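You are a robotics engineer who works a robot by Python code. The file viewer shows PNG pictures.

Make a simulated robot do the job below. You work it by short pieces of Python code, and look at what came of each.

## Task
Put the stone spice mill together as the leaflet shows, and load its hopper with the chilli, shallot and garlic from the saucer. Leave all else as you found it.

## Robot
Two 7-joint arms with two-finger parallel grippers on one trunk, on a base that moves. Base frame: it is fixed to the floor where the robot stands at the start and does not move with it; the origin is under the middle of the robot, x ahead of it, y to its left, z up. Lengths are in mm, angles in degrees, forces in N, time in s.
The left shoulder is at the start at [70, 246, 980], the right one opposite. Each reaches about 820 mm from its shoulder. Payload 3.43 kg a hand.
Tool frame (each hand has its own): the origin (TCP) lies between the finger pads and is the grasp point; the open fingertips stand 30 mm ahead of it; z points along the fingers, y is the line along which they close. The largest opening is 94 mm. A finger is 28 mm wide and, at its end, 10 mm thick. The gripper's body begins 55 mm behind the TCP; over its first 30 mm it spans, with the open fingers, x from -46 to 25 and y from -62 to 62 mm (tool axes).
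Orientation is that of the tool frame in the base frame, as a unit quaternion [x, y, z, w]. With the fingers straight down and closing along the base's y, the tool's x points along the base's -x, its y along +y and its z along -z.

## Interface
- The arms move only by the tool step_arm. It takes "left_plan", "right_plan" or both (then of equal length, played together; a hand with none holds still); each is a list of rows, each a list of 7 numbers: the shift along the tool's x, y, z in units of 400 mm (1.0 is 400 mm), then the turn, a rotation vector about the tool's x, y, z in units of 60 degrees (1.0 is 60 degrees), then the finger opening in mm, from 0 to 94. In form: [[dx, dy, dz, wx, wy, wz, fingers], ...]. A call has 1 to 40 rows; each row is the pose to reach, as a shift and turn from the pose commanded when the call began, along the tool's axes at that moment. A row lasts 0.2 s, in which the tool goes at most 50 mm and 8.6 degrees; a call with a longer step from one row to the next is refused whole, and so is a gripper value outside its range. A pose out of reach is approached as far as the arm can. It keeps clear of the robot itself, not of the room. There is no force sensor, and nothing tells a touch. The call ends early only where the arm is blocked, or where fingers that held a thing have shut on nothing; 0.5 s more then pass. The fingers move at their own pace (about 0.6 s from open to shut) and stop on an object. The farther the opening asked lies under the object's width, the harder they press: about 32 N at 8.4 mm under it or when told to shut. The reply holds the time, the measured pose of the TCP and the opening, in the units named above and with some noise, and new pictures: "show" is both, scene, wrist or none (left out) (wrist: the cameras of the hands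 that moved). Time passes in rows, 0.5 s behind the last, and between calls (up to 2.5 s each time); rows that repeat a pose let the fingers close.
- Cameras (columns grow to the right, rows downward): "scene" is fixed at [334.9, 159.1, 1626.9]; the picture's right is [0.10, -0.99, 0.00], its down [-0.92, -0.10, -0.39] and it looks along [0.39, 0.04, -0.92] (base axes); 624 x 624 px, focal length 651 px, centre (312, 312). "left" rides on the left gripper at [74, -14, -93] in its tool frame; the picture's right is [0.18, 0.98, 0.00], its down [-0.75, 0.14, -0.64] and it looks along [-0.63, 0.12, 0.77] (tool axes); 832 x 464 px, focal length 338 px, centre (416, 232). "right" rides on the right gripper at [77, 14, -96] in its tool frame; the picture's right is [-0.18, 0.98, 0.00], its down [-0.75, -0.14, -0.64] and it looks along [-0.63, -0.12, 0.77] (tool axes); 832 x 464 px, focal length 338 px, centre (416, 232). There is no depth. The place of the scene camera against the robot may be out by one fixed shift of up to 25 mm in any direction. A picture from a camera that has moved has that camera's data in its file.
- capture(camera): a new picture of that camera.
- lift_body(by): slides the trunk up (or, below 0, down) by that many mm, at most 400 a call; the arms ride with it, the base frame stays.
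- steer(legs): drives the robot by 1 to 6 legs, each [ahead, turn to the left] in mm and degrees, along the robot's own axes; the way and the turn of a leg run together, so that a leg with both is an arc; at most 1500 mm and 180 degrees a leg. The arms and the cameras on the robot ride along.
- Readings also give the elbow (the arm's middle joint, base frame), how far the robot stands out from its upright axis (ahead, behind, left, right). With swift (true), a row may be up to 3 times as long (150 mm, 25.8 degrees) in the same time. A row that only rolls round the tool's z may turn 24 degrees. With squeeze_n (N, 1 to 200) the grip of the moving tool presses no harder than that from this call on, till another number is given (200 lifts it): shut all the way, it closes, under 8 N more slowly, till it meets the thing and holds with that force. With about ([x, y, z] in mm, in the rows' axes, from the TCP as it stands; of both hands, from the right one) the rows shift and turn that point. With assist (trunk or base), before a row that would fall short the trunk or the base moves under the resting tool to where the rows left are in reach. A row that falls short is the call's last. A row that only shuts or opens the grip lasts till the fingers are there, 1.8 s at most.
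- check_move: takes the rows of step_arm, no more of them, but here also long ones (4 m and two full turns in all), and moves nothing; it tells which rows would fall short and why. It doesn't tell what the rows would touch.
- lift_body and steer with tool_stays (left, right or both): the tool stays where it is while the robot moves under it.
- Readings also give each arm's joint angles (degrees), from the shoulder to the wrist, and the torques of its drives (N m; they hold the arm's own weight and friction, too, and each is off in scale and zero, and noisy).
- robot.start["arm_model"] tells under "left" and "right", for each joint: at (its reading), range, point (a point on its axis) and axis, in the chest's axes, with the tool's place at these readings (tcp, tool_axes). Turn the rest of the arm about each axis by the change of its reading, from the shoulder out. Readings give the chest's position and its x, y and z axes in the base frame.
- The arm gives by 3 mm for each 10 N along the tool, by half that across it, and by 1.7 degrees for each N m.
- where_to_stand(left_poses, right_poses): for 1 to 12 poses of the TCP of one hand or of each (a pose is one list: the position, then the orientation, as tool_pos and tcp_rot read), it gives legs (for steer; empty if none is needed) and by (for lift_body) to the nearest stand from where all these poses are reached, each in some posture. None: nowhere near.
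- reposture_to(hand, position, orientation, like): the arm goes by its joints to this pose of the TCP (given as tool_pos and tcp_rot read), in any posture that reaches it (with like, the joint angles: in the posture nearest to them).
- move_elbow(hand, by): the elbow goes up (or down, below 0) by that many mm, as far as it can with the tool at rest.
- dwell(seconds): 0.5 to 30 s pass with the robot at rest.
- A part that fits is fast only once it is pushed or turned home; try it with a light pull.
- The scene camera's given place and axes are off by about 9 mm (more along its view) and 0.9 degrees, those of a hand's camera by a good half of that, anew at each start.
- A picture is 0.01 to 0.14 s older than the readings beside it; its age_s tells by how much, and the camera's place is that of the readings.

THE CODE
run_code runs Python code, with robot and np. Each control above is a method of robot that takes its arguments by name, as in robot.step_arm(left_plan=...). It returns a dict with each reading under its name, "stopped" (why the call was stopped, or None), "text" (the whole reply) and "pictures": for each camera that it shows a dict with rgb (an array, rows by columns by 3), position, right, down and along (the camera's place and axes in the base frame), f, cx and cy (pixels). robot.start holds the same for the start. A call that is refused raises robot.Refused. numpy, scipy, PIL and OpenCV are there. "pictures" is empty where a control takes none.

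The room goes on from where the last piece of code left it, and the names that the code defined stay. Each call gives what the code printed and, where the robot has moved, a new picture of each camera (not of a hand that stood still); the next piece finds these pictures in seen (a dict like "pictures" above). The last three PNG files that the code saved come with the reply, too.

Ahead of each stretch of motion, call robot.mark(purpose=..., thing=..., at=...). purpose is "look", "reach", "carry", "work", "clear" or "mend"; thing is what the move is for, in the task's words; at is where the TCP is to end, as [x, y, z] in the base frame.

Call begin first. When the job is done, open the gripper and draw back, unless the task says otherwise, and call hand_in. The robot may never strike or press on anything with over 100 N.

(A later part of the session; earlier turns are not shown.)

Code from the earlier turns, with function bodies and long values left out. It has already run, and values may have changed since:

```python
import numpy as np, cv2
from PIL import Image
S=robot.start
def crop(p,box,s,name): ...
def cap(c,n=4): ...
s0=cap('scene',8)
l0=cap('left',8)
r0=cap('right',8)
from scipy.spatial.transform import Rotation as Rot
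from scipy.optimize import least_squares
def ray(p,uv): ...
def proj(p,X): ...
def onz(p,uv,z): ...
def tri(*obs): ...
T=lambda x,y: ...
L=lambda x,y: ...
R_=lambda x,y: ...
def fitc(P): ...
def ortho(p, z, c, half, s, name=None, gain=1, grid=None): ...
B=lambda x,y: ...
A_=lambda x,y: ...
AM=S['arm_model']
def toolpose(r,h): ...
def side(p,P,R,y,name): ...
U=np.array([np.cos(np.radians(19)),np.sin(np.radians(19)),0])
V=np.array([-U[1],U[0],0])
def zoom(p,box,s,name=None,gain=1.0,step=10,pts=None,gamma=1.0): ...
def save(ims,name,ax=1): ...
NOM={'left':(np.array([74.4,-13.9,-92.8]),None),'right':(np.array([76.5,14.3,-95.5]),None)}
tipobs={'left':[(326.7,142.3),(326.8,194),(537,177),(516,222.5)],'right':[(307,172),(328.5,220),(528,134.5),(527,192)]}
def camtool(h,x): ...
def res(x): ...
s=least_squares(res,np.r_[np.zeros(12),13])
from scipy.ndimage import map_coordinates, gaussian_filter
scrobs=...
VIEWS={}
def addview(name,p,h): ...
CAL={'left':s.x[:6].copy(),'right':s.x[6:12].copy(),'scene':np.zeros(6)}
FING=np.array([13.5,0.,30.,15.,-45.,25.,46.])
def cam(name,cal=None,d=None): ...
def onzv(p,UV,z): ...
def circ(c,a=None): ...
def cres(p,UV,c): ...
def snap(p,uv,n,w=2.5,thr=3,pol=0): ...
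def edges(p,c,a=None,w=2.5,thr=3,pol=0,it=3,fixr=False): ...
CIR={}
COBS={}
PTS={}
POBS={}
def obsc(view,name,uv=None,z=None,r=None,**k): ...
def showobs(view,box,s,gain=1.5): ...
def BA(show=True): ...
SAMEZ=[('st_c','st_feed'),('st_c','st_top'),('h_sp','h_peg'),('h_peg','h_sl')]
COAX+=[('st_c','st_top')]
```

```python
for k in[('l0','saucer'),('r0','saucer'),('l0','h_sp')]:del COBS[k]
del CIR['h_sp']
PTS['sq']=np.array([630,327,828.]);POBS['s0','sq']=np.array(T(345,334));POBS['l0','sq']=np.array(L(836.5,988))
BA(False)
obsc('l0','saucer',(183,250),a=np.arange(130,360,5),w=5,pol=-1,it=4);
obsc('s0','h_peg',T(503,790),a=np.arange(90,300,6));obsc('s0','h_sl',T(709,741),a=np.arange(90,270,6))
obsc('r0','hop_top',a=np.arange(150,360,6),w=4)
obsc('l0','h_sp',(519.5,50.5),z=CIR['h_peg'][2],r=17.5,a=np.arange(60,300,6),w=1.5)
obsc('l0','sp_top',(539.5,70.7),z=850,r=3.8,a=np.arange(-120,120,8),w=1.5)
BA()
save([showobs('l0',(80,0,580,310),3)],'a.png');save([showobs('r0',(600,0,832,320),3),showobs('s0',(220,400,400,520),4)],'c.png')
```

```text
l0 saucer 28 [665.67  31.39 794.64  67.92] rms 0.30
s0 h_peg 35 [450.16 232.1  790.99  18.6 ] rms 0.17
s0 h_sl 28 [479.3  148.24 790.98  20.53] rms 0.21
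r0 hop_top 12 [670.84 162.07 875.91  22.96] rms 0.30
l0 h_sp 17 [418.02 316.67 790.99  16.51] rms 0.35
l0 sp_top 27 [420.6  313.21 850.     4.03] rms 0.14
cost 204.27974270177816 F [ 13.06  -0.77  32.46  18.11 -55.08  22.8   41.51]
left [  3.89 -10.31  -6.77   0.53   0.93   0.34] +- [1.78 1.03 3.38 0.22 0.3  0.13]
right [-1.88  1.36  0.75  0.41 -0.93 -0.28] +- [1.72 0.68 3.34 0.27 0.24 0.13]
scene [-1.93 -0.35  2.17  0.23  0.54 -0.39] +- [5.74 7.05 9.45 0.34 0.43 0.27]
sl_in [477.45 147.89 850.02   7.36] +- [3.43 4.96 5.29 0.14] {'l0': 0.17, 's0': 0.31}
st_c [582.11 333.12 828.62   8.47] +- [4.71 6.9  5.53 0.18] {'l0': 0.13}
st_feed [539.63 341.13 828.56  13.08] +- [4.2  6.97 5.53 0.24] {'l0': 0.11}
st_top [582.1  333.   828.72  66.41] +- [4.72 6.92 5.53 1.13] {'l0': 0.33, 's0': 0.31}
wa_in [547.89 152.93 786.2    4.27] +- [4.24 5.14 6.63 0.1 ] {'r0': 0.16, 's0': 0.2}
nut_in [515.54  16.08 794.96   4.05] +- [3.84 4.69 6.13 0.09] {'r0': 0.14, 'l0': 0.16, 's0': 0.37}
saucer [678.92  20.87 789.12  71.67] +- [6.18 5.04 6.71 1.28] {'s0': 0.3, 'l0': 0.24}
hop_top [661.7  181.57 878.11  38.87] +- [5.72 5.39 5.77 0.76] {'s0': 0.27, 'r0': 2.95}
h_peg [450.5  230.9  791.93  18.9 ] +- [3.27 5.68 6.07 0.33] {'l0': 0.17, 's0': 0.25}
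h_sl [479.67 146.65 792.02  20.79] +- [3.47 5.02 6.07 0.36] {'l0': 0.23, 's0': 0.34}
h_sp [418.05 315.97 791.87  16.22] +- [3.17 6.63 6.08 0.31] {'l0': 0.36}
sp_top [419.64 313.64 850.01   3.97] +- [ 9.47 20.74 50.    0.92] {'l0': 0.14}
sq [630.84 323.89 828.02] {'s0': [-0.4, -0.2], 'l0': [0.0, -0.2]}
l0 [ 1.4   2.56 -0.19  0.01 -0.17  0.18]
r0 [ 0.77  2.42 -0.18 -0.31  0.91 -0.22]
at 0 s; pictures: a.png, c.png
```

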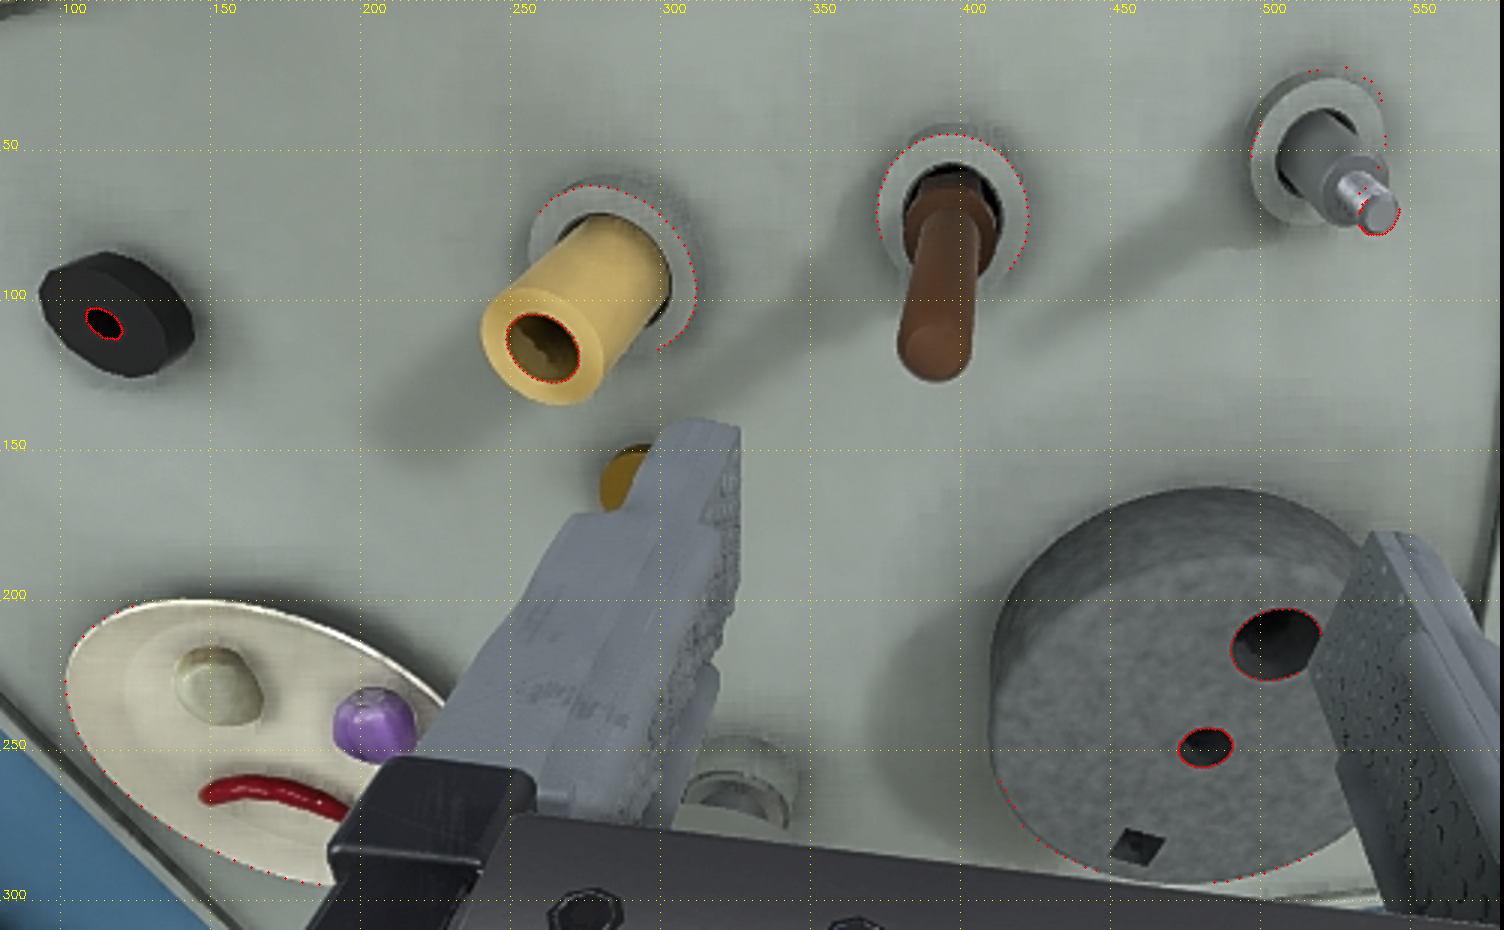

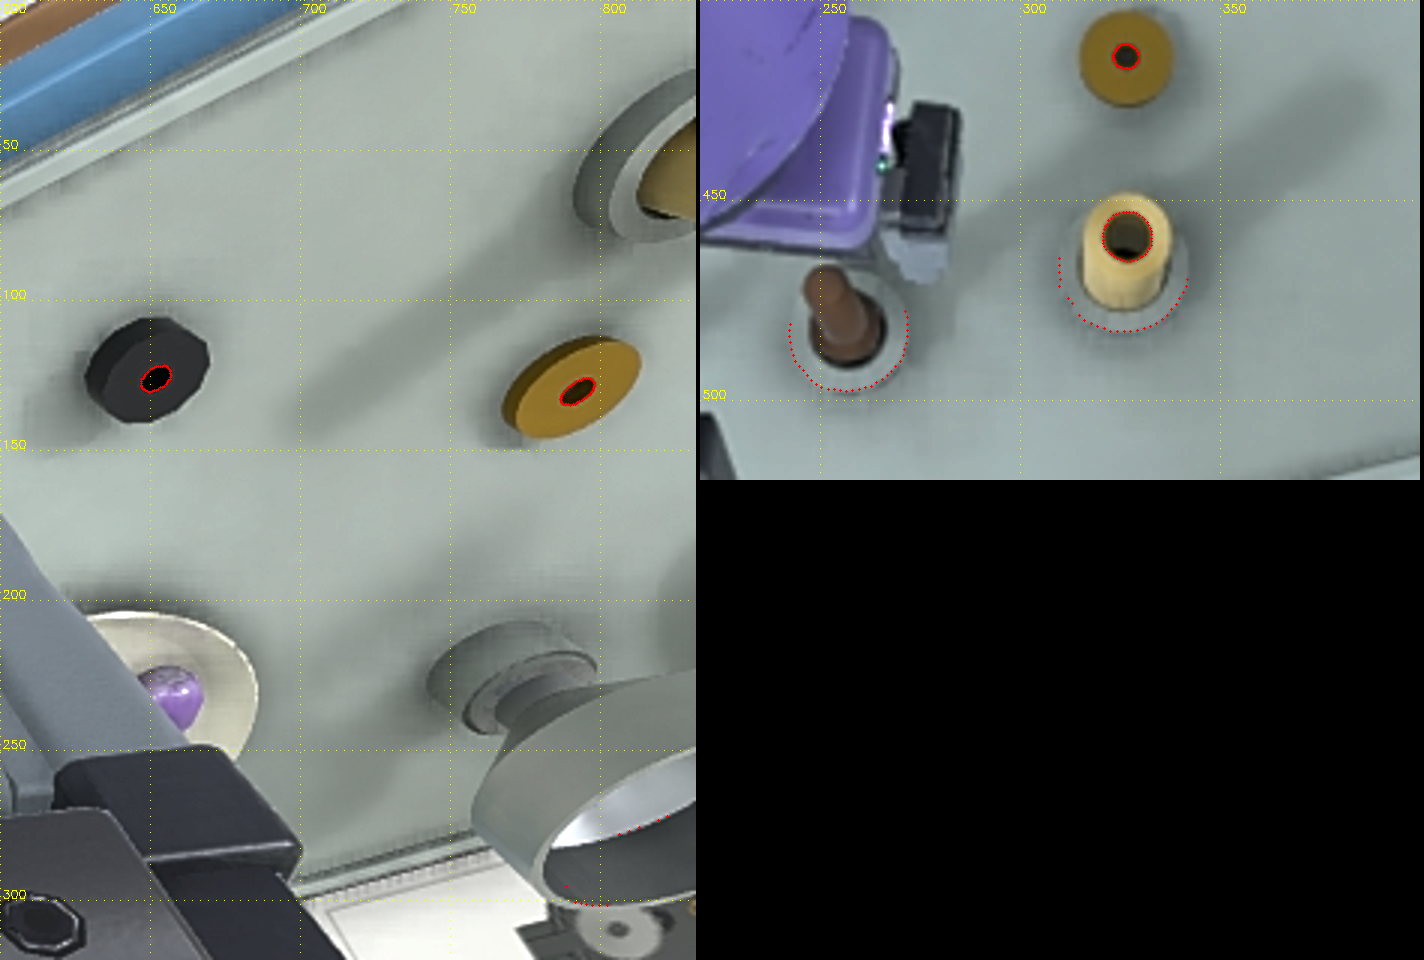

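```python
def obsp(view,name,pts,z=None,a=None,**k):
    p=cam(view);z=CIR[name][2] if z is None else z
    X=onzv(p,np.array(pts,float),z);c,r,_=fitc(X)
    if a is None:
        an=np.unwrap(np.arctan2(X[:,1]-c[1],X[:,0]-c[0]));a=np.degrees(np.linspace(an[0],an[-1],36))
    k.setdefault('w',1.5)
    E,c=edges(p,np.r_[c,z,r],a=a,**k);COBS[view,name]=E
    if name not in CIR:CIR[name]=c
    print(view,name,len(E),c,'rms %.2f'%np.std(cres(p,E,c)))
del COBS['r0','hop_top'];del COBS['l0','h_sp']
obsp('r0','hop_top',[R_(*q) for q in[(800,757),(740,780),(690,820),(667,865),(700,898),(770,902),(805,893)]])
obsp('l0','h_sp',[L(*q) for q in[(1005,257),(970,190),(990,125),(1055,90),(1110,120),(1126,175)]],pol=-1,thr=1)
import functools
_ls=least_squares
def least_squares(f,x,**k):
    if k.get('loss')=='soft_l1':k['f_scale']=2.5
    return _ls(f,x,**k)
BA()
# kinematics
def fk(h,q):
    m=AM[h];R=np.eye(3);t=np.zeros(3);pts=[]
    for i in range(7):
        a=np.array(m['axis'][i]);a=a/np.linalg.norm(a);p=np.array(m['point'][i]);pts.append(R@p+t)
        Ri=Rot.from_rotvec(a*np.radians(q[i]-m['at'][i])).as_matrix();t=t+R@(p-Ri@p);R=R@Ri
    return R@np.array(m['tcp'])+t,R@np.array(m['tool_axes']).T,np.array(pts)
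Rz=lambda a:Rot.from_euler('z',a,degrees=True).as_matrix()
DOWN=np.diag([-1.,1,-1])
def ori(yaw,tilt=0):
    # yaw: heading the hand camera looks along; tilt>0: fingers lean toward the camera side (camera on top)
    return Rz(yaw)@DOWN@Rot.from_euler('y',tilt,degrees=True).as_matrix()
def ik(h,P,R,stand,q0,wq=.02):
    Rb=Rz(stand[2]);o=np.array([stand[0],stand[1],stand[3]])
    Pc=Rb.T@(np.array(P)-o);Rc=Rb.T@R;rg=np.array(AM[h]['range']);q0=np.clip(q0,rg[:,0]+.5,rg[:,1]-.5)
    def f(q):
        p,r,_=fk(h,q);return np.r_[p-Pc,np.degrees(Rot.from_matrix(Rc.T@r).as_rotvec())*3,(q-q0)*wq]
    s=_ls(f,q0,bounds=(rg[:,0],rg[:,1]));return s.x,np.linalg.norm(s.fun[:6]),Rb@fk(h,s.x)[2][3]+o
ql=np.array(S['left_joint angles']);qr=np.array(S['right_joint angles'])
for yaw in(-30,0,30,60):
    print('L spindle',yaw,*ik('left',[419,315,850],ori(yaw),(0,0,0,980),ql))
    print('L mill',yaw,*ik('left',[865,-245,900],ori(yaw),(290,-110,-21,1060),ql))
st=(290,-110,15,1060)
for nm,P in(('peg',[450,231,870]),('hop',[662,182,880]),('nut',[515,16,810]),('wash',[548,153,810]),('mill',[865,-245,950])):
    for yaw in(0,45,90):print('R',nm,yaw,*ik('right',P,ori(yaw),st,qr))
```

```text
r0 hop_top 29 [650.54 164.98 878.11  39.77] rms 0.17
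l0 h_sp 35 [420.18 316.14 791.87  16.12] rms 0.15
cost 55.639813668277306 F [ 13.22  -0.63  31.2   23.17 -60.04  21.02  38.32]
left [ 4.99 -7.15 -8.52  0.46 -0.09  0.36] +- [1.17 0.46 2.04 0.17 0.13 0.07]
right [-0.73 -0.7  -1.32  0.37 -0.2  -0.25] +- [1.12 0.31 1.99 0.17 0.1  0.06]
scene [-3.16 -2.95 14.62  0.07  0.73 -0.05] +- [4.63 4.88 2.34 0.3  0.33 0.11]
sl_in [477.16 143.05 847.26   7.55] +- [1.44 0.67 2.57 0.07] {'l0': 0.12, 's0': 0.18}
st_c [583.94 330.89 826.17   8.59] +- [1.65 1.02 2.53 0.11] {'l0': 0.12}
st_feed [540.69 339.25 826.18  13.26] +- [1.52 1.02 2.54 0.12] {'l0': 0.12}
st_top [583.94 330.78 826.13  67.75] +- [1.66 1.04 2.53 0.35] {'l0': 0.34, 's0': 0.29}
wa_in [547.28 147.91 786.66   4.29] +- [1.6  0.68 2.67 0.08] {'r0': 0.16, 's0': 0.17}
nut_in [513.34  10.1  796.7    4.08] +- [1.48 0.62 2.52 0.05] {'r0': 0.11, 'l0': 0.16, 's0': 0.23}
saucer [678.6   13.41 791.49  72.52] +- [2.1  0.92 2.92 0.41] {'s0': 0.25, 'l0': 0.17}
hop_top [667.73 176.75 866.27  40.8 ] +- [1.92 0.75 2.63 0.28] {'s0': 0.14, 'r0': 0.16}
h_peg [448.73 227.7  793.32  18.97] +- [1.37 0.68 2.61 0.12] {'l0': 0.15, 's0': 0.2}
h_sl [477.75 142.57 793.31  21.  ] +- [1.42 0.64 2.6  0.12] {'l0': 0.16, 's0': 0.21}
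h_sp [418.83 313.1  793.31  16.1 ] +- [1.33 0.93 2.61 0.11] {'l0': 0.14}
sp_top [418.52 312.06 849.19   3.99] +- [ 9.31 19.26 50.    0.92] {'l0': 0.14}
sq [632.73 320.72 826.98] {'s0': [-0.3, 0.2], 'l0': [-0.1, 0.1]}
l0 [-0.23 -0.16 -0.07  0.05  0.06  0.09]
r0 [ 0.08 -0.21  0.09 -0.01 -0.11 -0.01]
L spindle -30 [168.4   40.89   5.6  121.05 -29.93 -70.55  17.05] 0.01044854997941302 [ 143.19  433.55 1190.48]
L mill -30 [129.48  -3.    25.33  71.31   0.38 -72.88  39.81] 0.010880236215503504 [ 657.25  -17.02 1222.85]
L spindle 0 [169.11  29.88   0.43 121.06 -20.89 -62.37  35.96] 0.009521826285613412 [ 146.45  390.23 1221.17]
L mill 0 [131.14  -6.96  20.06  71.31   7.73 -71.61  65.27] 0.012872128047685439 [ 645.54  -31.16 1227.41]
L spindle 30 [168.7   18.69  -4.22 121.06  -8.65 -56.3   53.12] 0.008799548091125734 [ 152.47  341.05 1242.58]
L mill 30 [132.38 -10.84  15.11  71.29  15.01 -70.98  91.02] 0.016739854471808667 [ 634.31  -44.92 1229.65]
L spindle 60 [167.58   8.78  -8.25 121.05   4.71 -53.3   70.66] 0.00828031140874661 [ 159.9   294.61 1252.6 ]
L mill 60 [133.21 -14.44  10.65  71.28  21.8  -70.9  117.29] 0.021764980093885354 [ 624.14  -57.53 1229.91]
R peg 0 [ 88.92 -23.    89.97  83.82 -63.38 -95.   150.53] 44.742691849556955 [ 631.09 -128.19 1055.35]
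R peg 45 [ 88.91 -23.    89.97  83.82 -63.38 -95.02 105.54] 44.73353812847486 [ 631.09 -128.2  1055.32]
R peg 90 [ 88.9  -23.    89.98  83.82 -63.38 -95.03  60.54] 44.72170792510685 [ 631.09 -128.2  1055.29]
R hop 0 [117.05 -23.    59.69  62.12 -22.18 -83.33 109.07] 0.051536467878757694 [ 613.09 -136.89 1163.46]
R hop 45 [117.05 -23.    59.69  62.12 -22.18 -83.33  64.08] 0.038908546354881814 [ 613.09 -136.89 1163.46]
R hop 90 [117.05 -23.    59.69  62.12 -22.18 -83.34  19.08] 0.02829748079586409 [ 613.09 -136.89 1163.45]
R nut 0 [153.54 -23.    55.63 120.49 -13.04 -32.36 100.43] 0.028405128475611746 [ 511.16 -165.27 1282.69]
R nut 45 [150.75 -21.24  55.94 120.49 -19.33 -33.71  61.07] 0.01699344640084598 [ 525.28 -169.62 1279.68]
R nut 90 [135.08 -11.64  59.31 120.49 -44.51 -46.3   40.16] 0.015524018134416381 [ 599.87 -195.59 1246.6 ]
R wash 0 [115.47 -23.    63.47  84.48 -39.46 -69.48 127.  ] 0.041145970644174676 [ 614.49 -135.62 1158.35]
R wash 45 [115.47 -23.    63.48  84.49 -39.46 -69.49  82.  ] 0.02831940822519717 [ 614.49 -135.62 1158.35]
R wash 90 [115.47 -23.    63.47  84.49 -39.47 -69.49  37.01] 0.017643105826869412 [ 614.49 -135.62 1158.36]
R mill 0 [149.45  28.41  17.98  97.1  -16.79 -74.72  57.44] 0.004355230583581391 [ 605.43 -414.72 1268.84]
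R mill 45 [144.76  37.65  28.2   97.1  -25.91 -82.32  22.11] 0.008040539944964955 [ 617.29 -448.9  1239.24]
R mill 90 [139.52  43.84  37.21  97.1  -31.24 -88.9  -16.34] 0.014217406265607767 [ 625.87 -469.18 1213.11]
at 0 s; pictures: none, as the robot has not moved
```

```python
def stonepose(h,C,az,tilt=45,sq=0,a0=48.4):
    # C: point on the stone axis at contact height; az: azimuth of the left hand
    y=az if h=='left' else az-180
    R=ori(y,tilt);e=Rz(y)[:,0]
    return np.array(C,float)+e*(a0-sq)-R@np.array([13.2,0,31]),R
def q4(R):return Rot.from_matrix(R).as_quat().tolist()
for tilt in(35,45):
  for az2 in(75,90,105,120):
    a={h+'_poses':[list(map(float,P))+q4(R) for P,R in[stonepose(h,[584,331,805],73,tilt),stonepose(h,[584,331,920],73,tilt),stonepose(h,[865,-250,940],az2,tilt),stonepose(h,[865,-250,865],az2,tilt)]] for h in('left','right')}
    r=robot.where_to_stand(**a);print(tilt,az2,r['text'].replace('\n',' '))
def margin(h,P,R,st):
    # wrist centre reach and cross-body margins
    W=Rz(st[2]).T@(P-R[:,2]*190-np.array([st[0],st[1],st[3]]));sg=1 if h=='left' else -1
    d=W-[69.9,246.3*sg,0];D=np.linalg.norm(d)
    if D>=626:return 626-D,-99
    al=np.degrees(np.arccos((291**2+D*D-336**2)/(2*291*D)));lat=np.degrees(np.arcsin(sg*d[1]/D))
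    return 626-D,lat+al+23
best=[]
for u in(220,250,280):
  b=[]
  for v in range(-400,50,20):
    for hd in range(-10,50,3):
      for az2 in(80,95,110,125):
        xy=u*U+v*V;st=(xy[0],xy[1],hd,1030)
        m=[margin(h,*stonepose(h,C,az,40),st) for h in('left','right') for C,az in(([584,331,805],74),([865,-250,940],az2))]
        b.append((min(min(a,c*3) for a,c in m),u,v,hd,az2,xy[:2],np.array(m).ravel()))
  b.sort(key=lambda t:-t[0])
  for t in b[:4]:print(t)
sc_=cam('s0');a=onz(sc_,(338,241),777);o,d=ray(sc_,(317,32));t=((a-o)@V)/(d@V);b=o+t*d;print('leaflet',a,a@U,b,b@U)
```

```text
35 75 legs: None by: None
35 90 legs: [[300.0, 0.0]] by: 100.0
35 105 legs: [[0.0, -14.0], [309.2, 0.0], [0.0, 29.0]] by: 100.0
35 120 legs: [[0.0, -14.0], [309.2, 0.0], [0.0, 29.0]] by: 200.0
45 75 legs: [[0.0, -14.0], [309.2, 0.0], [0.0, 14.0]] by: 100.0
45 90 legs: [[0.0, -14.0], [309.2, 0.0], [0.0, 14.0]] by: 100.0
45 105 legs: [[0.0, -14.0], [309.2, 0.0], [0.0, 14.0]] by: 0.0
45 120 legs: [[0.0, -26.6], [335.4, 0.0], [0.0, 41.6]] by: 0.0
(np.float64(32.6181138957493), 220, -180, 17, 125, array([266.62, -98.57]), array([ 95.79,  84.86,  75.77,  10.98, 153.25,  10.87,  38.4 ,  71.73]))
(np.float64(31.098908663966235), 220, -200, 20, 125, array([ 273.13, -117.48]), array([ 77.31,  79.21,  77.9 ,  10.6 , 146.57,  10.37,  57.47,  78.79]))
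(np.float64(29.75482084397308), 220, -220, 23, 125, array([ 279.64, -136.39]), array([ 58.21,  73.  ,  79.57,  10.21, 139.56,   9.92,  75.92,  85.  ]))
(np.float64(28.60159995246218), 220, -240, 26, 125, array([ 286.15, -155.3 ]), array([ 38.51,  65.91,  80.72,   9.78, 132.29,   9.53,  93.74,  90.67]))
(np.float64(37.33686522819005), 250, -120, 8, 110, array([275.45, -32.07]), array([174.74, 105.27,  59.11,  12.45, 189.96,  12.81,  40.92,  70.77]))
(np.float64(35.843238718354016), 250, -140, 11, 110, array([281.96, -50.98]), array([158.02, 100.79,  61.67,  11.95, 183.59,  11.95,  62.41,  78.36]))
(np.float64(33.41058384921954), 250, -160, 14, 110, array([288.47, -69.89]), array([140.63,  96.07,  63.88,  11.44, 176.67,  11.14,  83.31,  85.05]))
(np.float64(33.41058384921954), 250, -160, 14, 125, array([288.47, -69.89]), array([140.63,  96.07,  92.83,  12.96, 176.67,  11.14,  44.4 ,  72.68]))
(np.float64(40.96802002152455), 280, -100, 5, 110, array([297.3 ,  -3.39]), array([217.98, 115.01,  74.46,  14.63, 215.07,  13.66,  42.4 ,  70.68]))
(np.float64(37.49516660277431), 280, -120, 8, 110, array([303.81, -22.3 ]), array([201.76, 110.81,  78.08,  14.26, 208.11,  12.5 ,  64.65,  78.42]))
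(np.float64(36.36095855831459), 280, -80, -1, 95, array([290.79,  15.52]), array([240.44, 124.57,  47.7 ,  16.01, 212.67,  12.12,  52.2 ,  69.97]))
(np.float64(34.20404242649129), 280, -140, 11, 110, array([310.32, -41.21]), array([184.85, 106.43,  81.39,  13.91, 200.53,  11.4 ,  86.34,  85.25]))
leaflet [817.27 154.86 777.  ] 823.1657365326505 [ 966.28  206.17 1031.71] 980.7580478974123
at 0 s; pictures: scene
```

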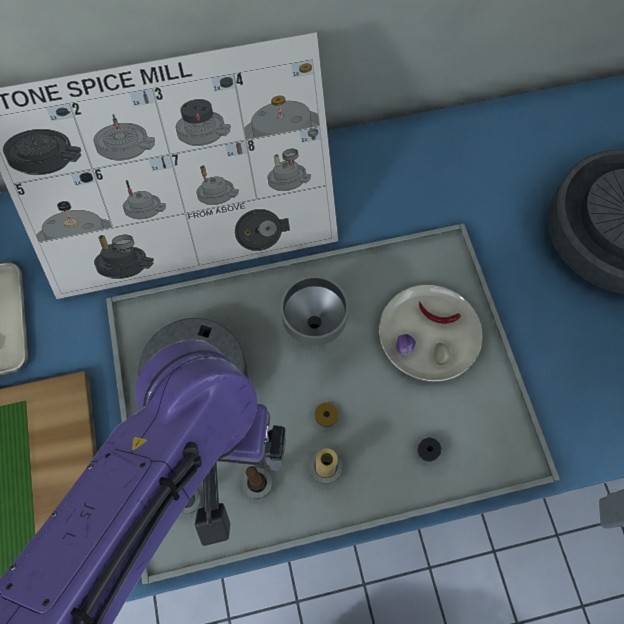

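```python
from scipy.interpolate import PchipInterpolator
CMD={'left':[np.array([457.5,248.6,967.1]),DOWN.copy(),94.],'right':[np.array([429.3,-191.2,1001.7]),DOWN.copy(),94.]}
LAST=S
def rv(R):return np.degrees(Rot.from_matrix(R).as_rotvec())
def ease(n,ramp=2.):
    t=np.linspace(0,n,n*20+1);v=np.minimum(1,np.minimum(t,n-t)/ramp)+1e-3;c=np.cumsum(v);c=(c-c[0])/(c[-1]-c[0]);return c[20::20]
def curve(h,wps,v,w):
    P0,R0,g0=CMD[h];Ps=[P0];Rs=[np.zeros(3)];G=[g0];T=[0];Rp=R0
    for P,R,g in wps:
        P=Ps[-1] if P is None else np.array(P,float);R=Rp if R is None else R;g=G[-1] if g is None else g
        T.append(T[-1]+max(np.linalg.norm(P-Ps[-1])/v,np.linalg.norm(rv(Rp.T@R))/w,.05));Ps.append(P);Rs.append(rv(R0.T@R));G.append(g);Rp=R
    f=PchipInterpolator(np.array(T)/T[-1],np.c_[np.array(Ps),np.array(Rs),G])
    ss=np.linspace(0,1,400);Y=f(ss)
    c=np.r_[0,np.cumsum(np.maximum(np.linalg.norm(np.diff(Y[:,:3],axis=0),axis=1)/v,np.linalg.norm(np.diff(Y[:,3:6],axis=0),axis=1)/w)+1e-5)]
    def at(s):
        y=f(np.interp(s*c[-1],c,ss));return y[:3],R0@Rot.from_rotvec(np.radians(y[3:6])).as_matrix(),float(np.clip(y[6],0,94))
    return at,c[-1]
def torows(h,poses):
    P0,R0,_=CMD[h];return [[*map(float,R0.T@(P-P0)/400),*map(float,rv(R0.T@R)/60),float(g)] for P,R,g in poses]
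def plan(left=None,right=None,v=40,w=7.5,n=None,ramp=2.):
    cs={h:curve(h,x,v,w) for h,x in(('left',left),('right',right)) if x}
    n=n or int(np.ceil(max(c[1] for c in cs.values())+ramp))
    return {h:[c[0](s) for s in ease(n,ramp)] for h,c in cs.items()}
def report(r,hs=('left','right')):
    print('t',r['time'],'stopped',r['stopped'],'base',r['robot x, y, heading'],'chest',r['chest position'])
    for h in hs:
        P,R=toolpose(r,h);print(' ',h,P,'err',P-CMD[h][0],'rot',rv(R@CMD[h][1].T),'gap',r[h+'_finger_gap'],'\n    q',r[h+'_joint angles'],'tau',r[h+'_joint torques'])
def run(pl,**k):
    global LAST
    r=robot.step_arm(**{h+'_plan':torows(h,p) for h,p in pl.items()},**k);LAST=r
    for h,p in pl.items():CMD[h]=[np.array(p[-1][0]),p[-1][1],p[-1][2]]
    report(r,list(pl))
    if r['stopped']:print(r['text']);raise RuntimeError('stopped')
    return r
def chk(pl):
    r=robot.check_move(**{h+'_plan':torows(h,p) for h,p in pl.items()});print(len(list(pl.values())[0]),'rows:',r['text']);return r
def go(left=None,right=None,v=40,w=7.5,n=None,ramp=2.,**k):return run(plan(left,right,v,w,n,ramp),**k)
def grip(h,g,n=1,**k):return run({h:[(CMD[h][0],CMD[h][1],g)]*n},**k)
def mark(p,t,at):robot.mark(purpose=p,thing=t,at=[float(x) for x in at])
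def look(name,h,n=4):
    p=cap(h,n);addview(name,p,h);VIEWS[name]['r']=LAST
    if h!='scene':
        P,R=toolpose(LAST,h);print(name,'mount',R.T@(p['position']-P),rv(NOM[h][1].T@R.T@VIEWS[name]['M']))
    return cam(name)
pl=plan(left=[([424,304,948],ori(28),60),([418.7,312.8,912],ori(40),44)])
chk(pl)
mark('reach','spindle of the mill',[418.7,312.8,832])
run(pl)
look('l1','left');look('s1','scene');
```

```text
8 rows: every row is in reach
t 2.4 stopped None base [0.3, 2.1, -0.1] chest [0.5, 0.3, 979.9]
  left [419.  313.7 911.4] err [ 0.3  0.9 -0.6] rot [-0.04  0.11 -0.01] gap 43.4 
    q [167.1, 58.2, 22.9, 117.7, -28.8, -98.8, 105.8] tau [9.34, -7.35, 6.75, -3.74, 0.04, 0.05, -0.04]
l1 mount [ 74.54 -14.84 -93.57] [-0.15  0.01 -0.02]
at 2 s; pictures: scene, left
```

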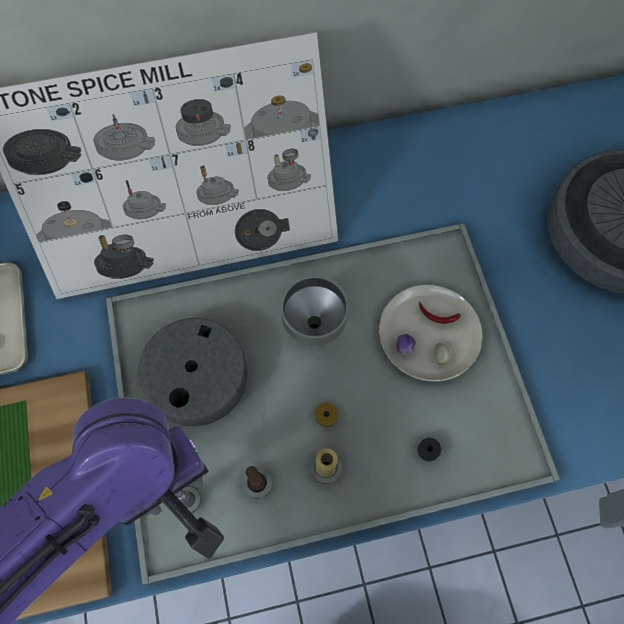

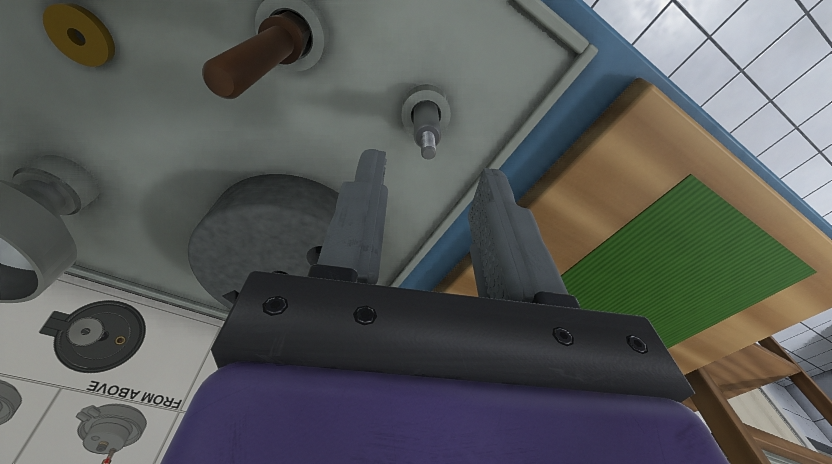

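```python
obsc('l1','wa_in',(77,37));obsc('l1','h_sp',a=np.arange(100,340,6),pol=-1,thr=1,w=3)
obsc('s1','st_c');obsc('s1','st_feed');obsc('s1','st_top',a=np.arange(-60,120,5))
obsc('l1','st_top',a=np.arange(-85,-10,4),w=3)
obsc('l1','h_peg',a=np.arange(20,150,5),pol=-1,thr=1,w=3)
save([showobs('l1',(390,70,470,170),9),showobs('l0',(480,10,560,90),9)],'a.png')
save([showobs('l1',(0,0,400,400),3.5)],'b.png')
```

```text
l1 wa_in 45 [549.37 148.01 786.66   4.54] rms 0.13
l1 h_sp 37 [419.31 313.92 793.31  16.12] rms 0.17
s1 st_c 45 [583.02 330.47 826.17   8.25] rms 0.09
s1 st_feed 45 [539.69 338.68 826.18  12.93] rms 0.09
s1 st_top 31 [582.96 331.26 826.13  68.01] rms 0.30
l1 st_top 19 [581.89 332.66 826.13  71.12] rms 0.12
l1 h_peg 22 [449.84 228.27 793.32  19.01] rms 0.16
at 2 s; pictures: a.png, b.png
```

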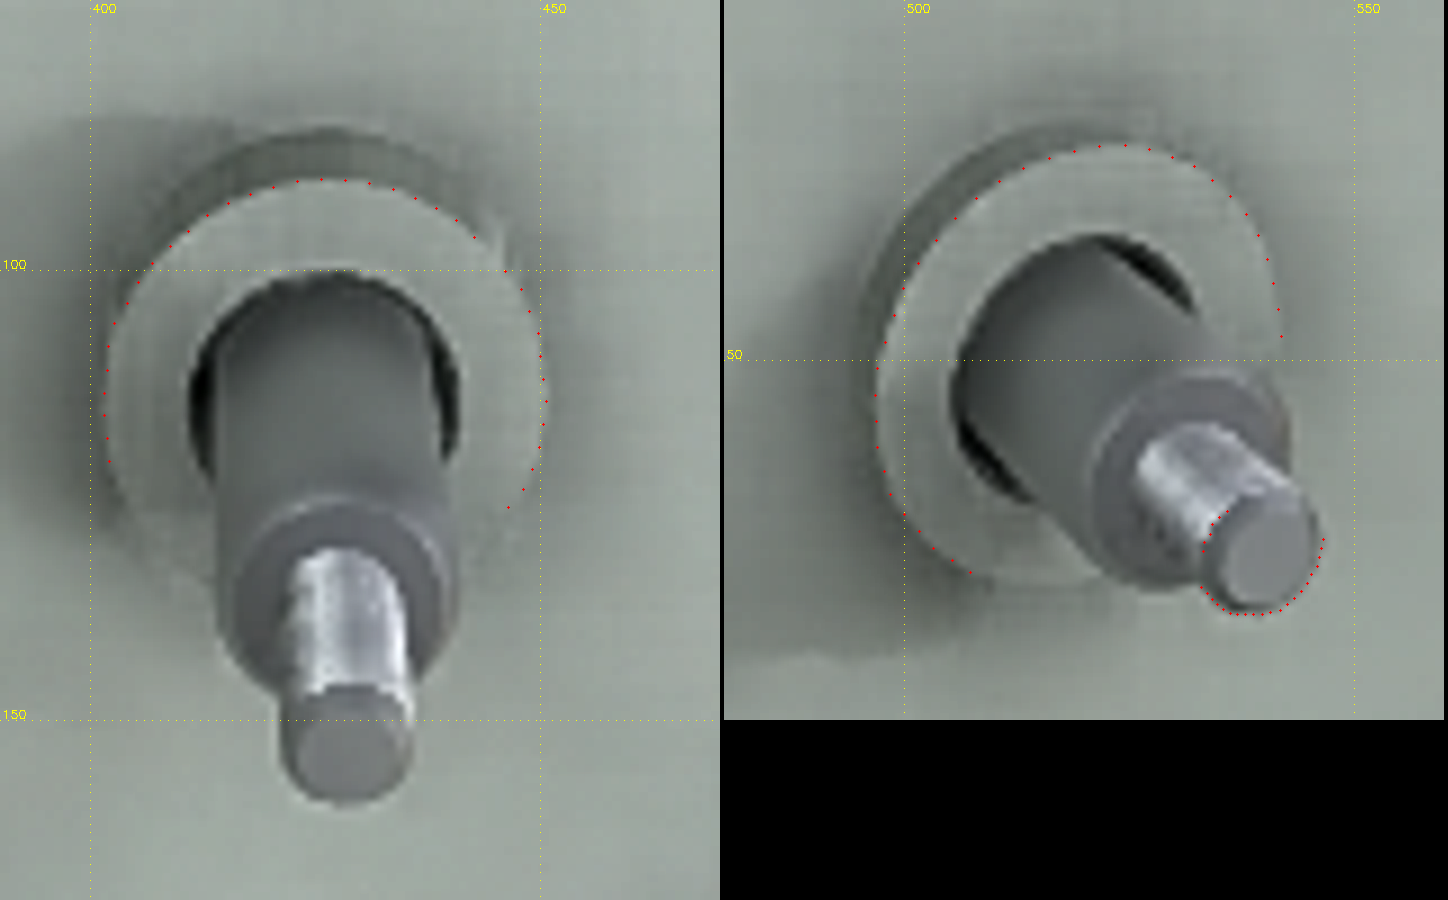

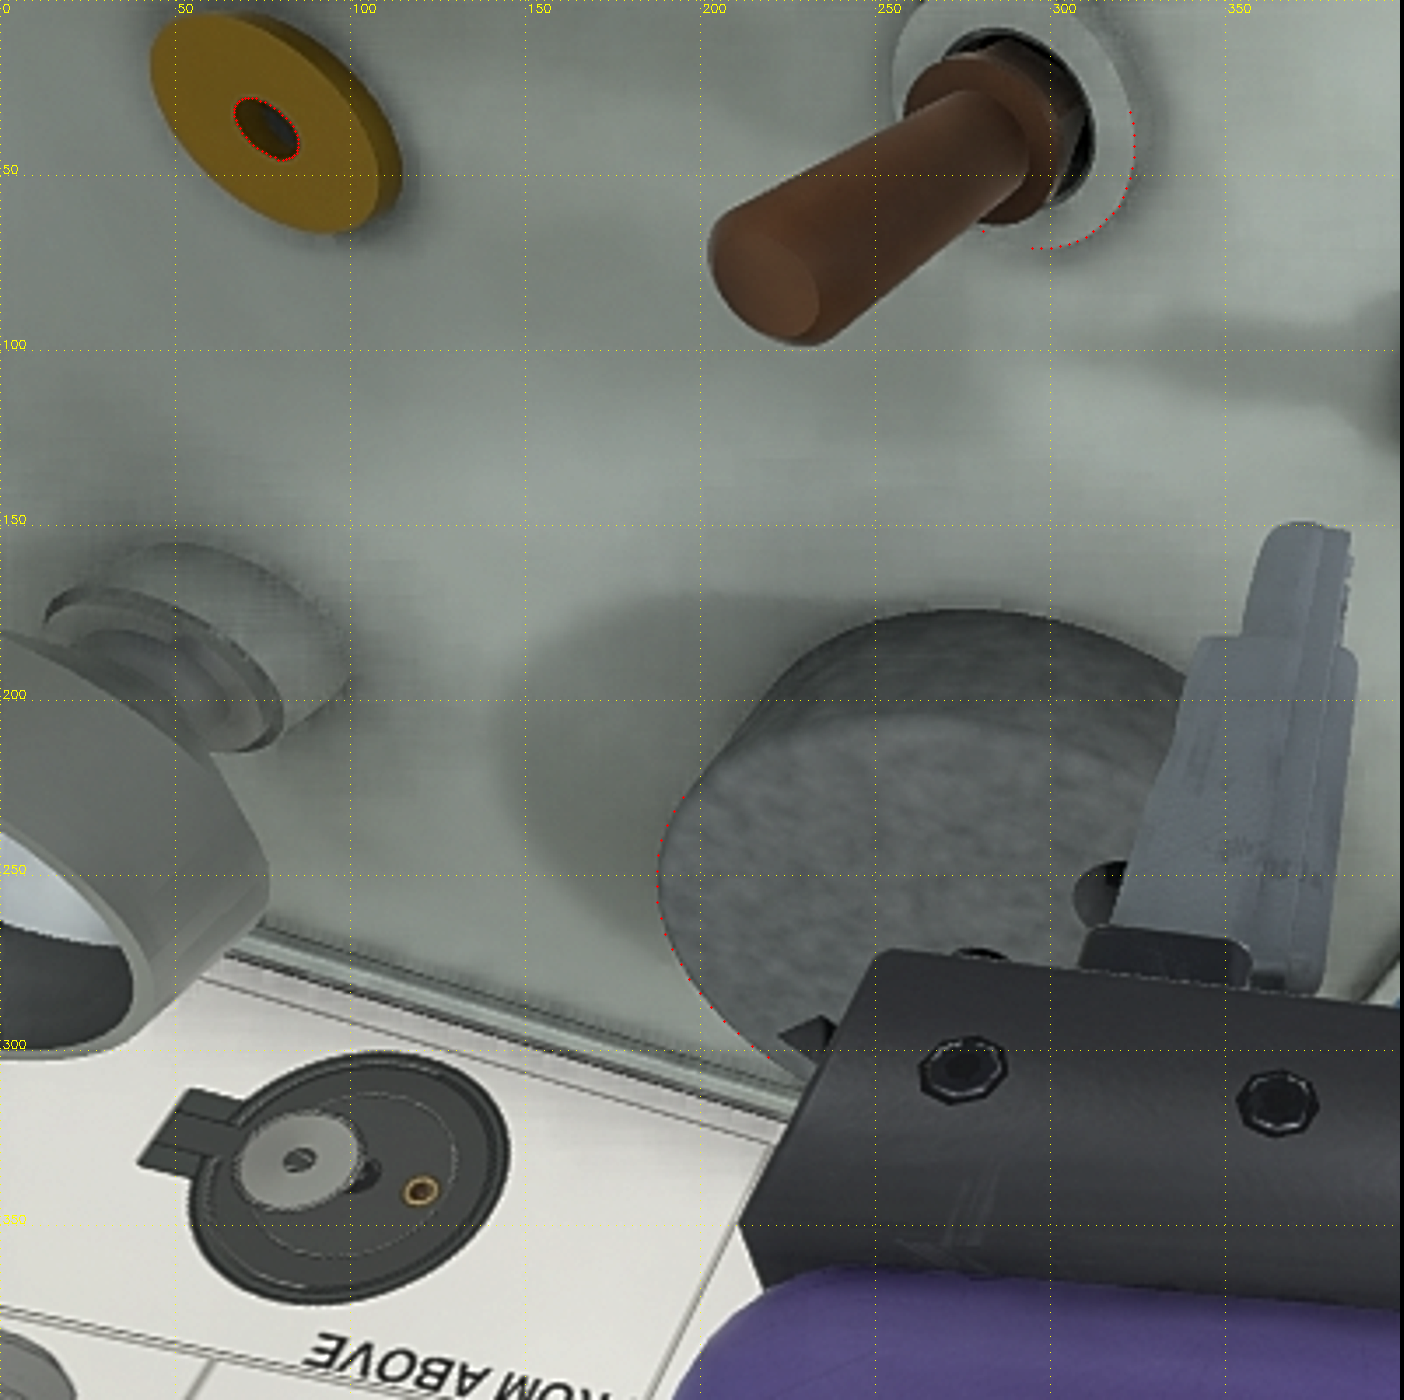

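```python
def obspt(name,**o):
    for v,uv in o.items():POBS[v,name]=np.array(uv,float)
    PTS[name]=tri(*[(cam(v),uv) for (v,n),uv in POBS.items() if n==name])[0]
del COBS['l0','sp_top']
obspt('sp_tip',l1=(390+347/9,70+752/9),l0=(480+(1268-724)/9,10+554/9))
obspt('sp_step',l1=(390+338/9,70+607/9),l0=(480+(1196-724)/9,10+479/9))
obspt('peg_top',l1=(766/3.5,282/3.5),l0=L(602,411),s1=T(483,754))
obsp('l1','st_bot',[(x/3.5,y/3.5) for x,y in[(800,662),(870,622),(970,609),(1080,623),(1175,665)]],z=781,pol=1)
obsp('l0','st_bot',[L(*q) for q in[(675,720),(730,635),(820,585),(930,568),(1020,588),(1085,628)]],pol=1)
COAX+=[('st_c','st_bot')]
BA()
```

```text
l1 st_bot 36 [586.42 332.89 781.    71.01] rms 0.15
l0 st_bot 36 [584.71 331.44 781.    70.36] rms 0.15
cost 106.96156980201495 F [ 13.23  -0.59  30.48  23.53 -61.11  20.91  38.11]
left [ 5.11 -6.88 -9.43  0.48 -0.21  0.35] +- [0.85 0.35 1.54 0.14 0.11 0.06]
right [-0.68 -0.62 -2.16  0.36 -0.29 -0.16] +- [0.82 0.26 1.51 0.15 0.09 0.06]
scene [  5.94 -11.63  18.64  -0.47   0.14   0.12] +- [4.08 3.87 1.91 0.27 0.27 0.09]
sl_in [478.48 142.08 846.58   7.62] +- [0.97 0.54 2.03 0.06] {'l0': 0.14, 's0': 0.2}
st_c [583.94 330.54 827.57   8.45] +- [1.14 0.89 1.99 0.09] {'l0': 0.21, 's1': 0.2}
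st_feed [540.74 338.76 827.67  13.11] +- [1.03 0.88 1.99 0.09] {'l0': 0.19, 's1': 0.17}
st_top [583.09 330.58 827.08  69.08] +- [1.16 0.91 2.   0.28] {'l0': 0.46, 's0': 0.41, 's1': 0.44, 'l1': 0.42}
wa_in [547.68 147.85 789.09   4.43] +- [1.12 0.57 2.01 0.04] {'r0': 0.15, 's0': 0.26, 'l1': 0.2}
nut_in [513.43  10.16 799.1    4.07] +- [1.05 0.55 1.99 0.05] {'r0': 0.11, 'l0': 0.16, 's0': 0.23}
saucer [677.12  14.09 795.31  71.93] +- [1.63 0.79 2.32 0.33] {'s0': 0.2, 'l0': 0.2}
hop_top [667.63 176.   868.86  40.77] +- [1.48 0.65 2.02 0.28] {'s0': 0.1, 'r0': 0.14}
h_peg [449.32 227.51 794.27  19.07] +- [0.88 0.59 2.09 0.09] {'l0': 0.16, 's0': 0.19, 'l1': 0.18}
h_sl [478.28 142.16 794.26  21.04] +- [0.96 0.55 2.09 0.11] {'l0': 0.16, 's0': 0.22}
h_sp [419.13 313.04 794.23  16.09] +- [0.8  0.8  2.11 0.09] {'l0': 0.19, 'l1': 0.21}
st_bot [583.83 330.71 783.86  69.88] +- [1.16 0.92 2.11 0.34] {'l1': 0.17, 'l0': 0.17}
sq [634.38 320.88 826.85] {'s0': [-0.3, 0.0], 'l0': [-0.2, -0.0]}
sp_tip [419.04 313.02 849.01] {'l1': [-0.1, -0.1], 'l0': [0.1, 0.0]}
sp_step [418.91 313.19 828.93] {'l1': [0.2, 0.2], 'l0': [-0.3, -0.1]}
peg_top [448.96 227.61 885.17] {'l1': [0.1, 0.4], 'l0': [-0.6, -0.2], 's1': [0.0, 0.3]}
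l0 [0.02 0.09 0.36 0.01 0.04 0.02]
r0 [ 0.15  0.07  0.08 -0.03  0.01  0.06]
l1 [-0.18 -0.15 -0.48  0.06 -0.04 -0.  ]
at 2 s; pictures: none, as the robot has not moved
```

```python
mark('reach','spindle of the mill',[419,313,838])
go(left=[([418.9,312.8,838],ori(40),28)],v=25)
look('l2','left')
grip('left',0)
look('l3','left')
def tl(view):
    # corrected camera in the tool frame
    h=VIEWS[view]['h'];c=camtool(h,CAL[h]);c['rgb']=VIEWS[view]['rgb'];return c
ov=lambda p,cs:[proj(p,circ(c,np.arange(0,360,12))) for c in cs]
cs=[[419,313.1,849,3.3],[419,313.1,829,7],CIR['h_sp']]
save([zoom(cam(v),(370,110,490,300),6,gain=1.5,step=20,pts=ov(cam(v),cs)) for v in('l2','l3')],'a.png')
```

```text
t 3.9 stopped None base [0.3, 2.1, -0.1] chest [-0.4, -0.6, 980.1]
  left [418.2 313.  838. ] err [-0.7  0.2  0. ] rot [-0.04  0.11 -0.12] gap 28.9 
    q [153.2, 67.0, 28.8, 121.6, -43.6, -95.3, 109.5] tau [10.36, -6.33, 7.2, -1.93, -0.05, 0.14, -0.05]
l2 mount [ 74.52 -13.27 -94.07] [-0.17  0.02 -0.17]
t 4.4 stopped None base [0.3, 2.1, -0.1] chest [-0.4, -0.7, 980.1]
  left [418.3 313.  837.8] err [-0.6  0.2 -0.2] rot [ 0.    0.   -0.12] gap 14.4 
    q [153.2, 67.0, 28.8, 121.6, -43.6, -95.2, 109.4] tau [10.19, -6.58, 7.53, -2.35, -0.01, 0.02, 0.0]
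l3 mount [ 74.34 -13.34 -94.2 ] [-0.05  0.04 -0.15]
at 4 s; pictures: scene, left, a.png
```

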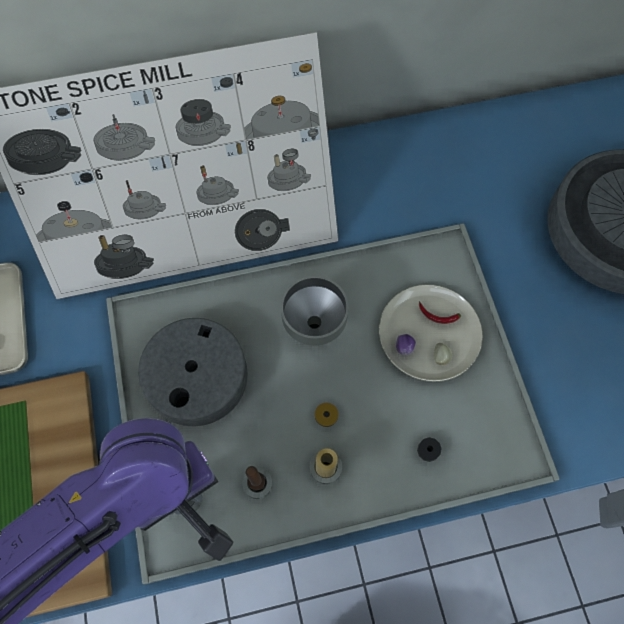

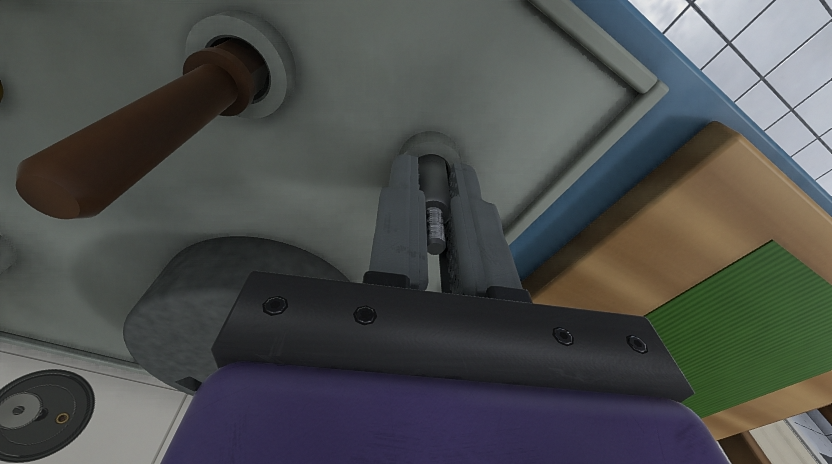

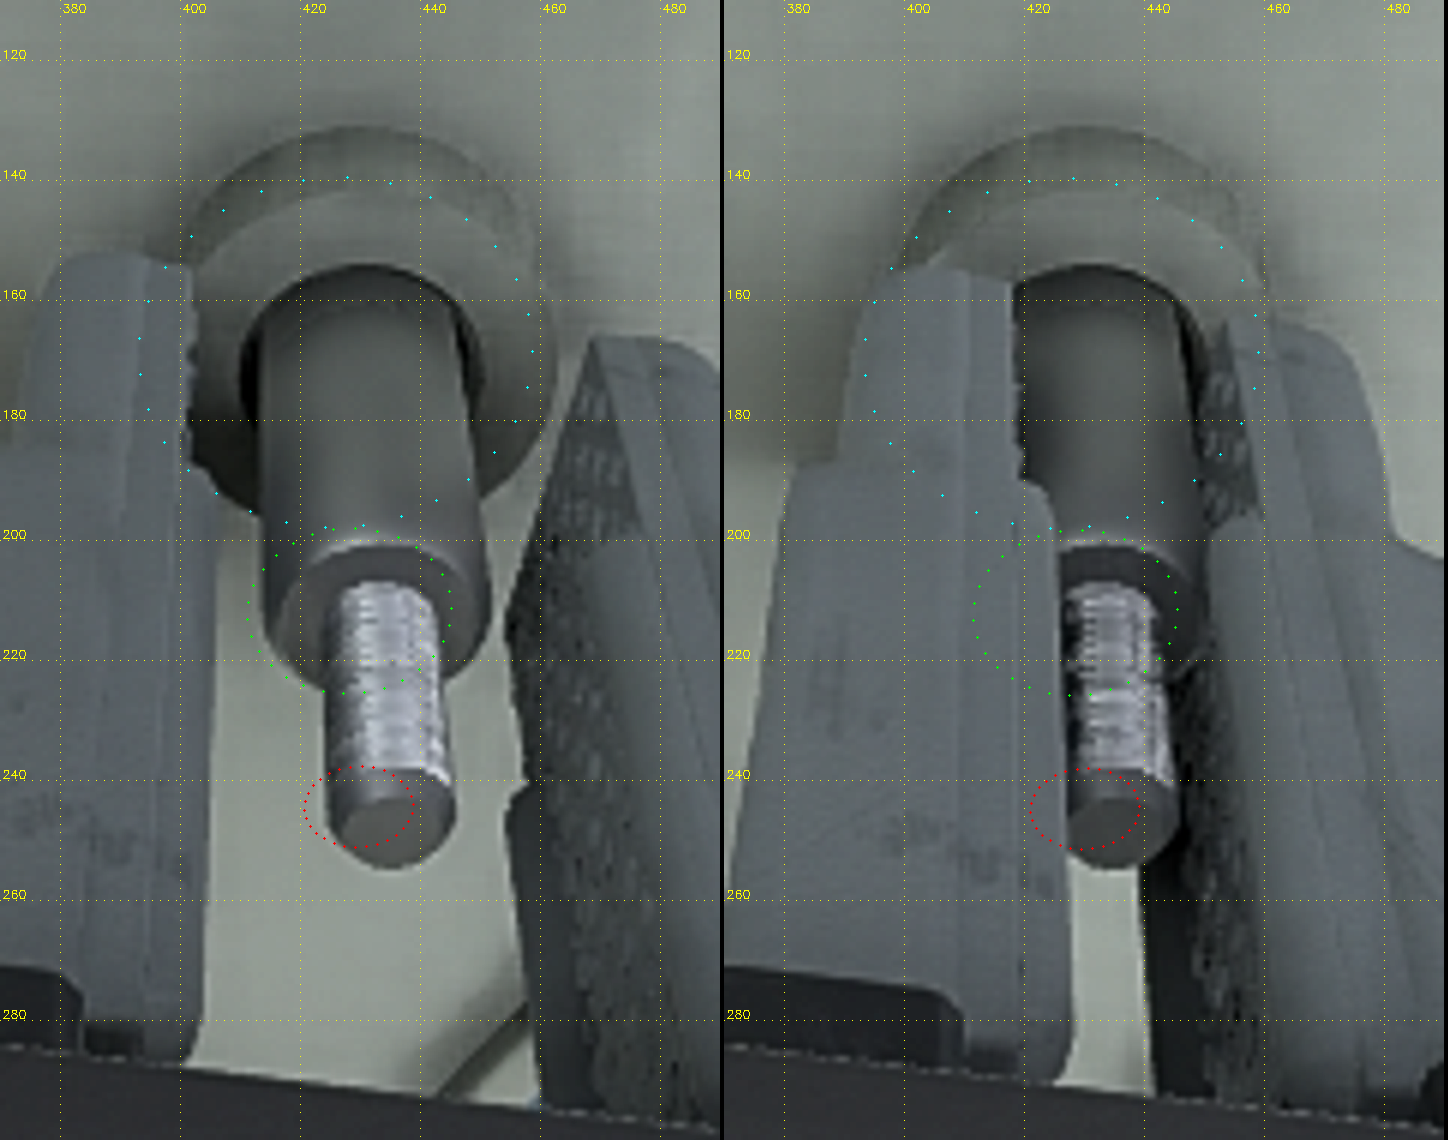

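```python
for v,P in(('l1',[418.7,312.8,912]),('l2',[418.9,312.8,838]),('l3',[418.9,312.8,838])):VIEWS[v]['cmd']=(np.array(P),ori(40))
VIEWS['l0']['cmd']=(np.array([457.5,248.6,967.1]),DOWN);VIEWS['r0']['cmd']=(np.array([429.3,-191.2,1001.7]),DOWN);VIEWS['l0']['r']=S;VIEWS['r0']['r']=S
mark('carry','spindle of the mill',[865,-250,885])
r=robot.lift_body(by=130);LAST=r
for h in CMD:CMD[h][0]=CMD[h][0]+[0,0,130]
report(r);print(r['stands out'])
look('l4','left')
save([zoom(cam(v),(370,110,490,300),5,gain=1.5,step=20) for v in('l3','l4')],'a.png')
```

```text
t 6.5 stopped None base [0.3, 2.1, -0.1] chest [0.5, -0.9, 1110.8]
  left [419.  312.9 968.6] err [0.1 0.1 0.6] rot [-0.04  0.11 -0.12] gap 14.4 
    q [152.1, 67.3, 29.6, 121.5, -44.1, -95.4, 109.6] tau [10.74, -6.55, 7.65, -2.19, 0.1, -0.04, 0.09]
  right [ 428.5 -190.6 1130.5] err [-0.8  0.6 -1.2] rot [0. 0. 0.] gap 94.0 
    q [169.6, 26.3, 28.3, 107.2, -1.1, -92.7, 61.0] tau [8.87, -1.29, 4.02, -6.49, 0.18, -0.09, 0.13]
[488.0, 272.0, 586.0, 437.0]
l4 mount [ 73.48 -14.53 -91.87] [-0.05  0.08 -0.11]
at 6 s; pictures: scene, right, left, a.png
```

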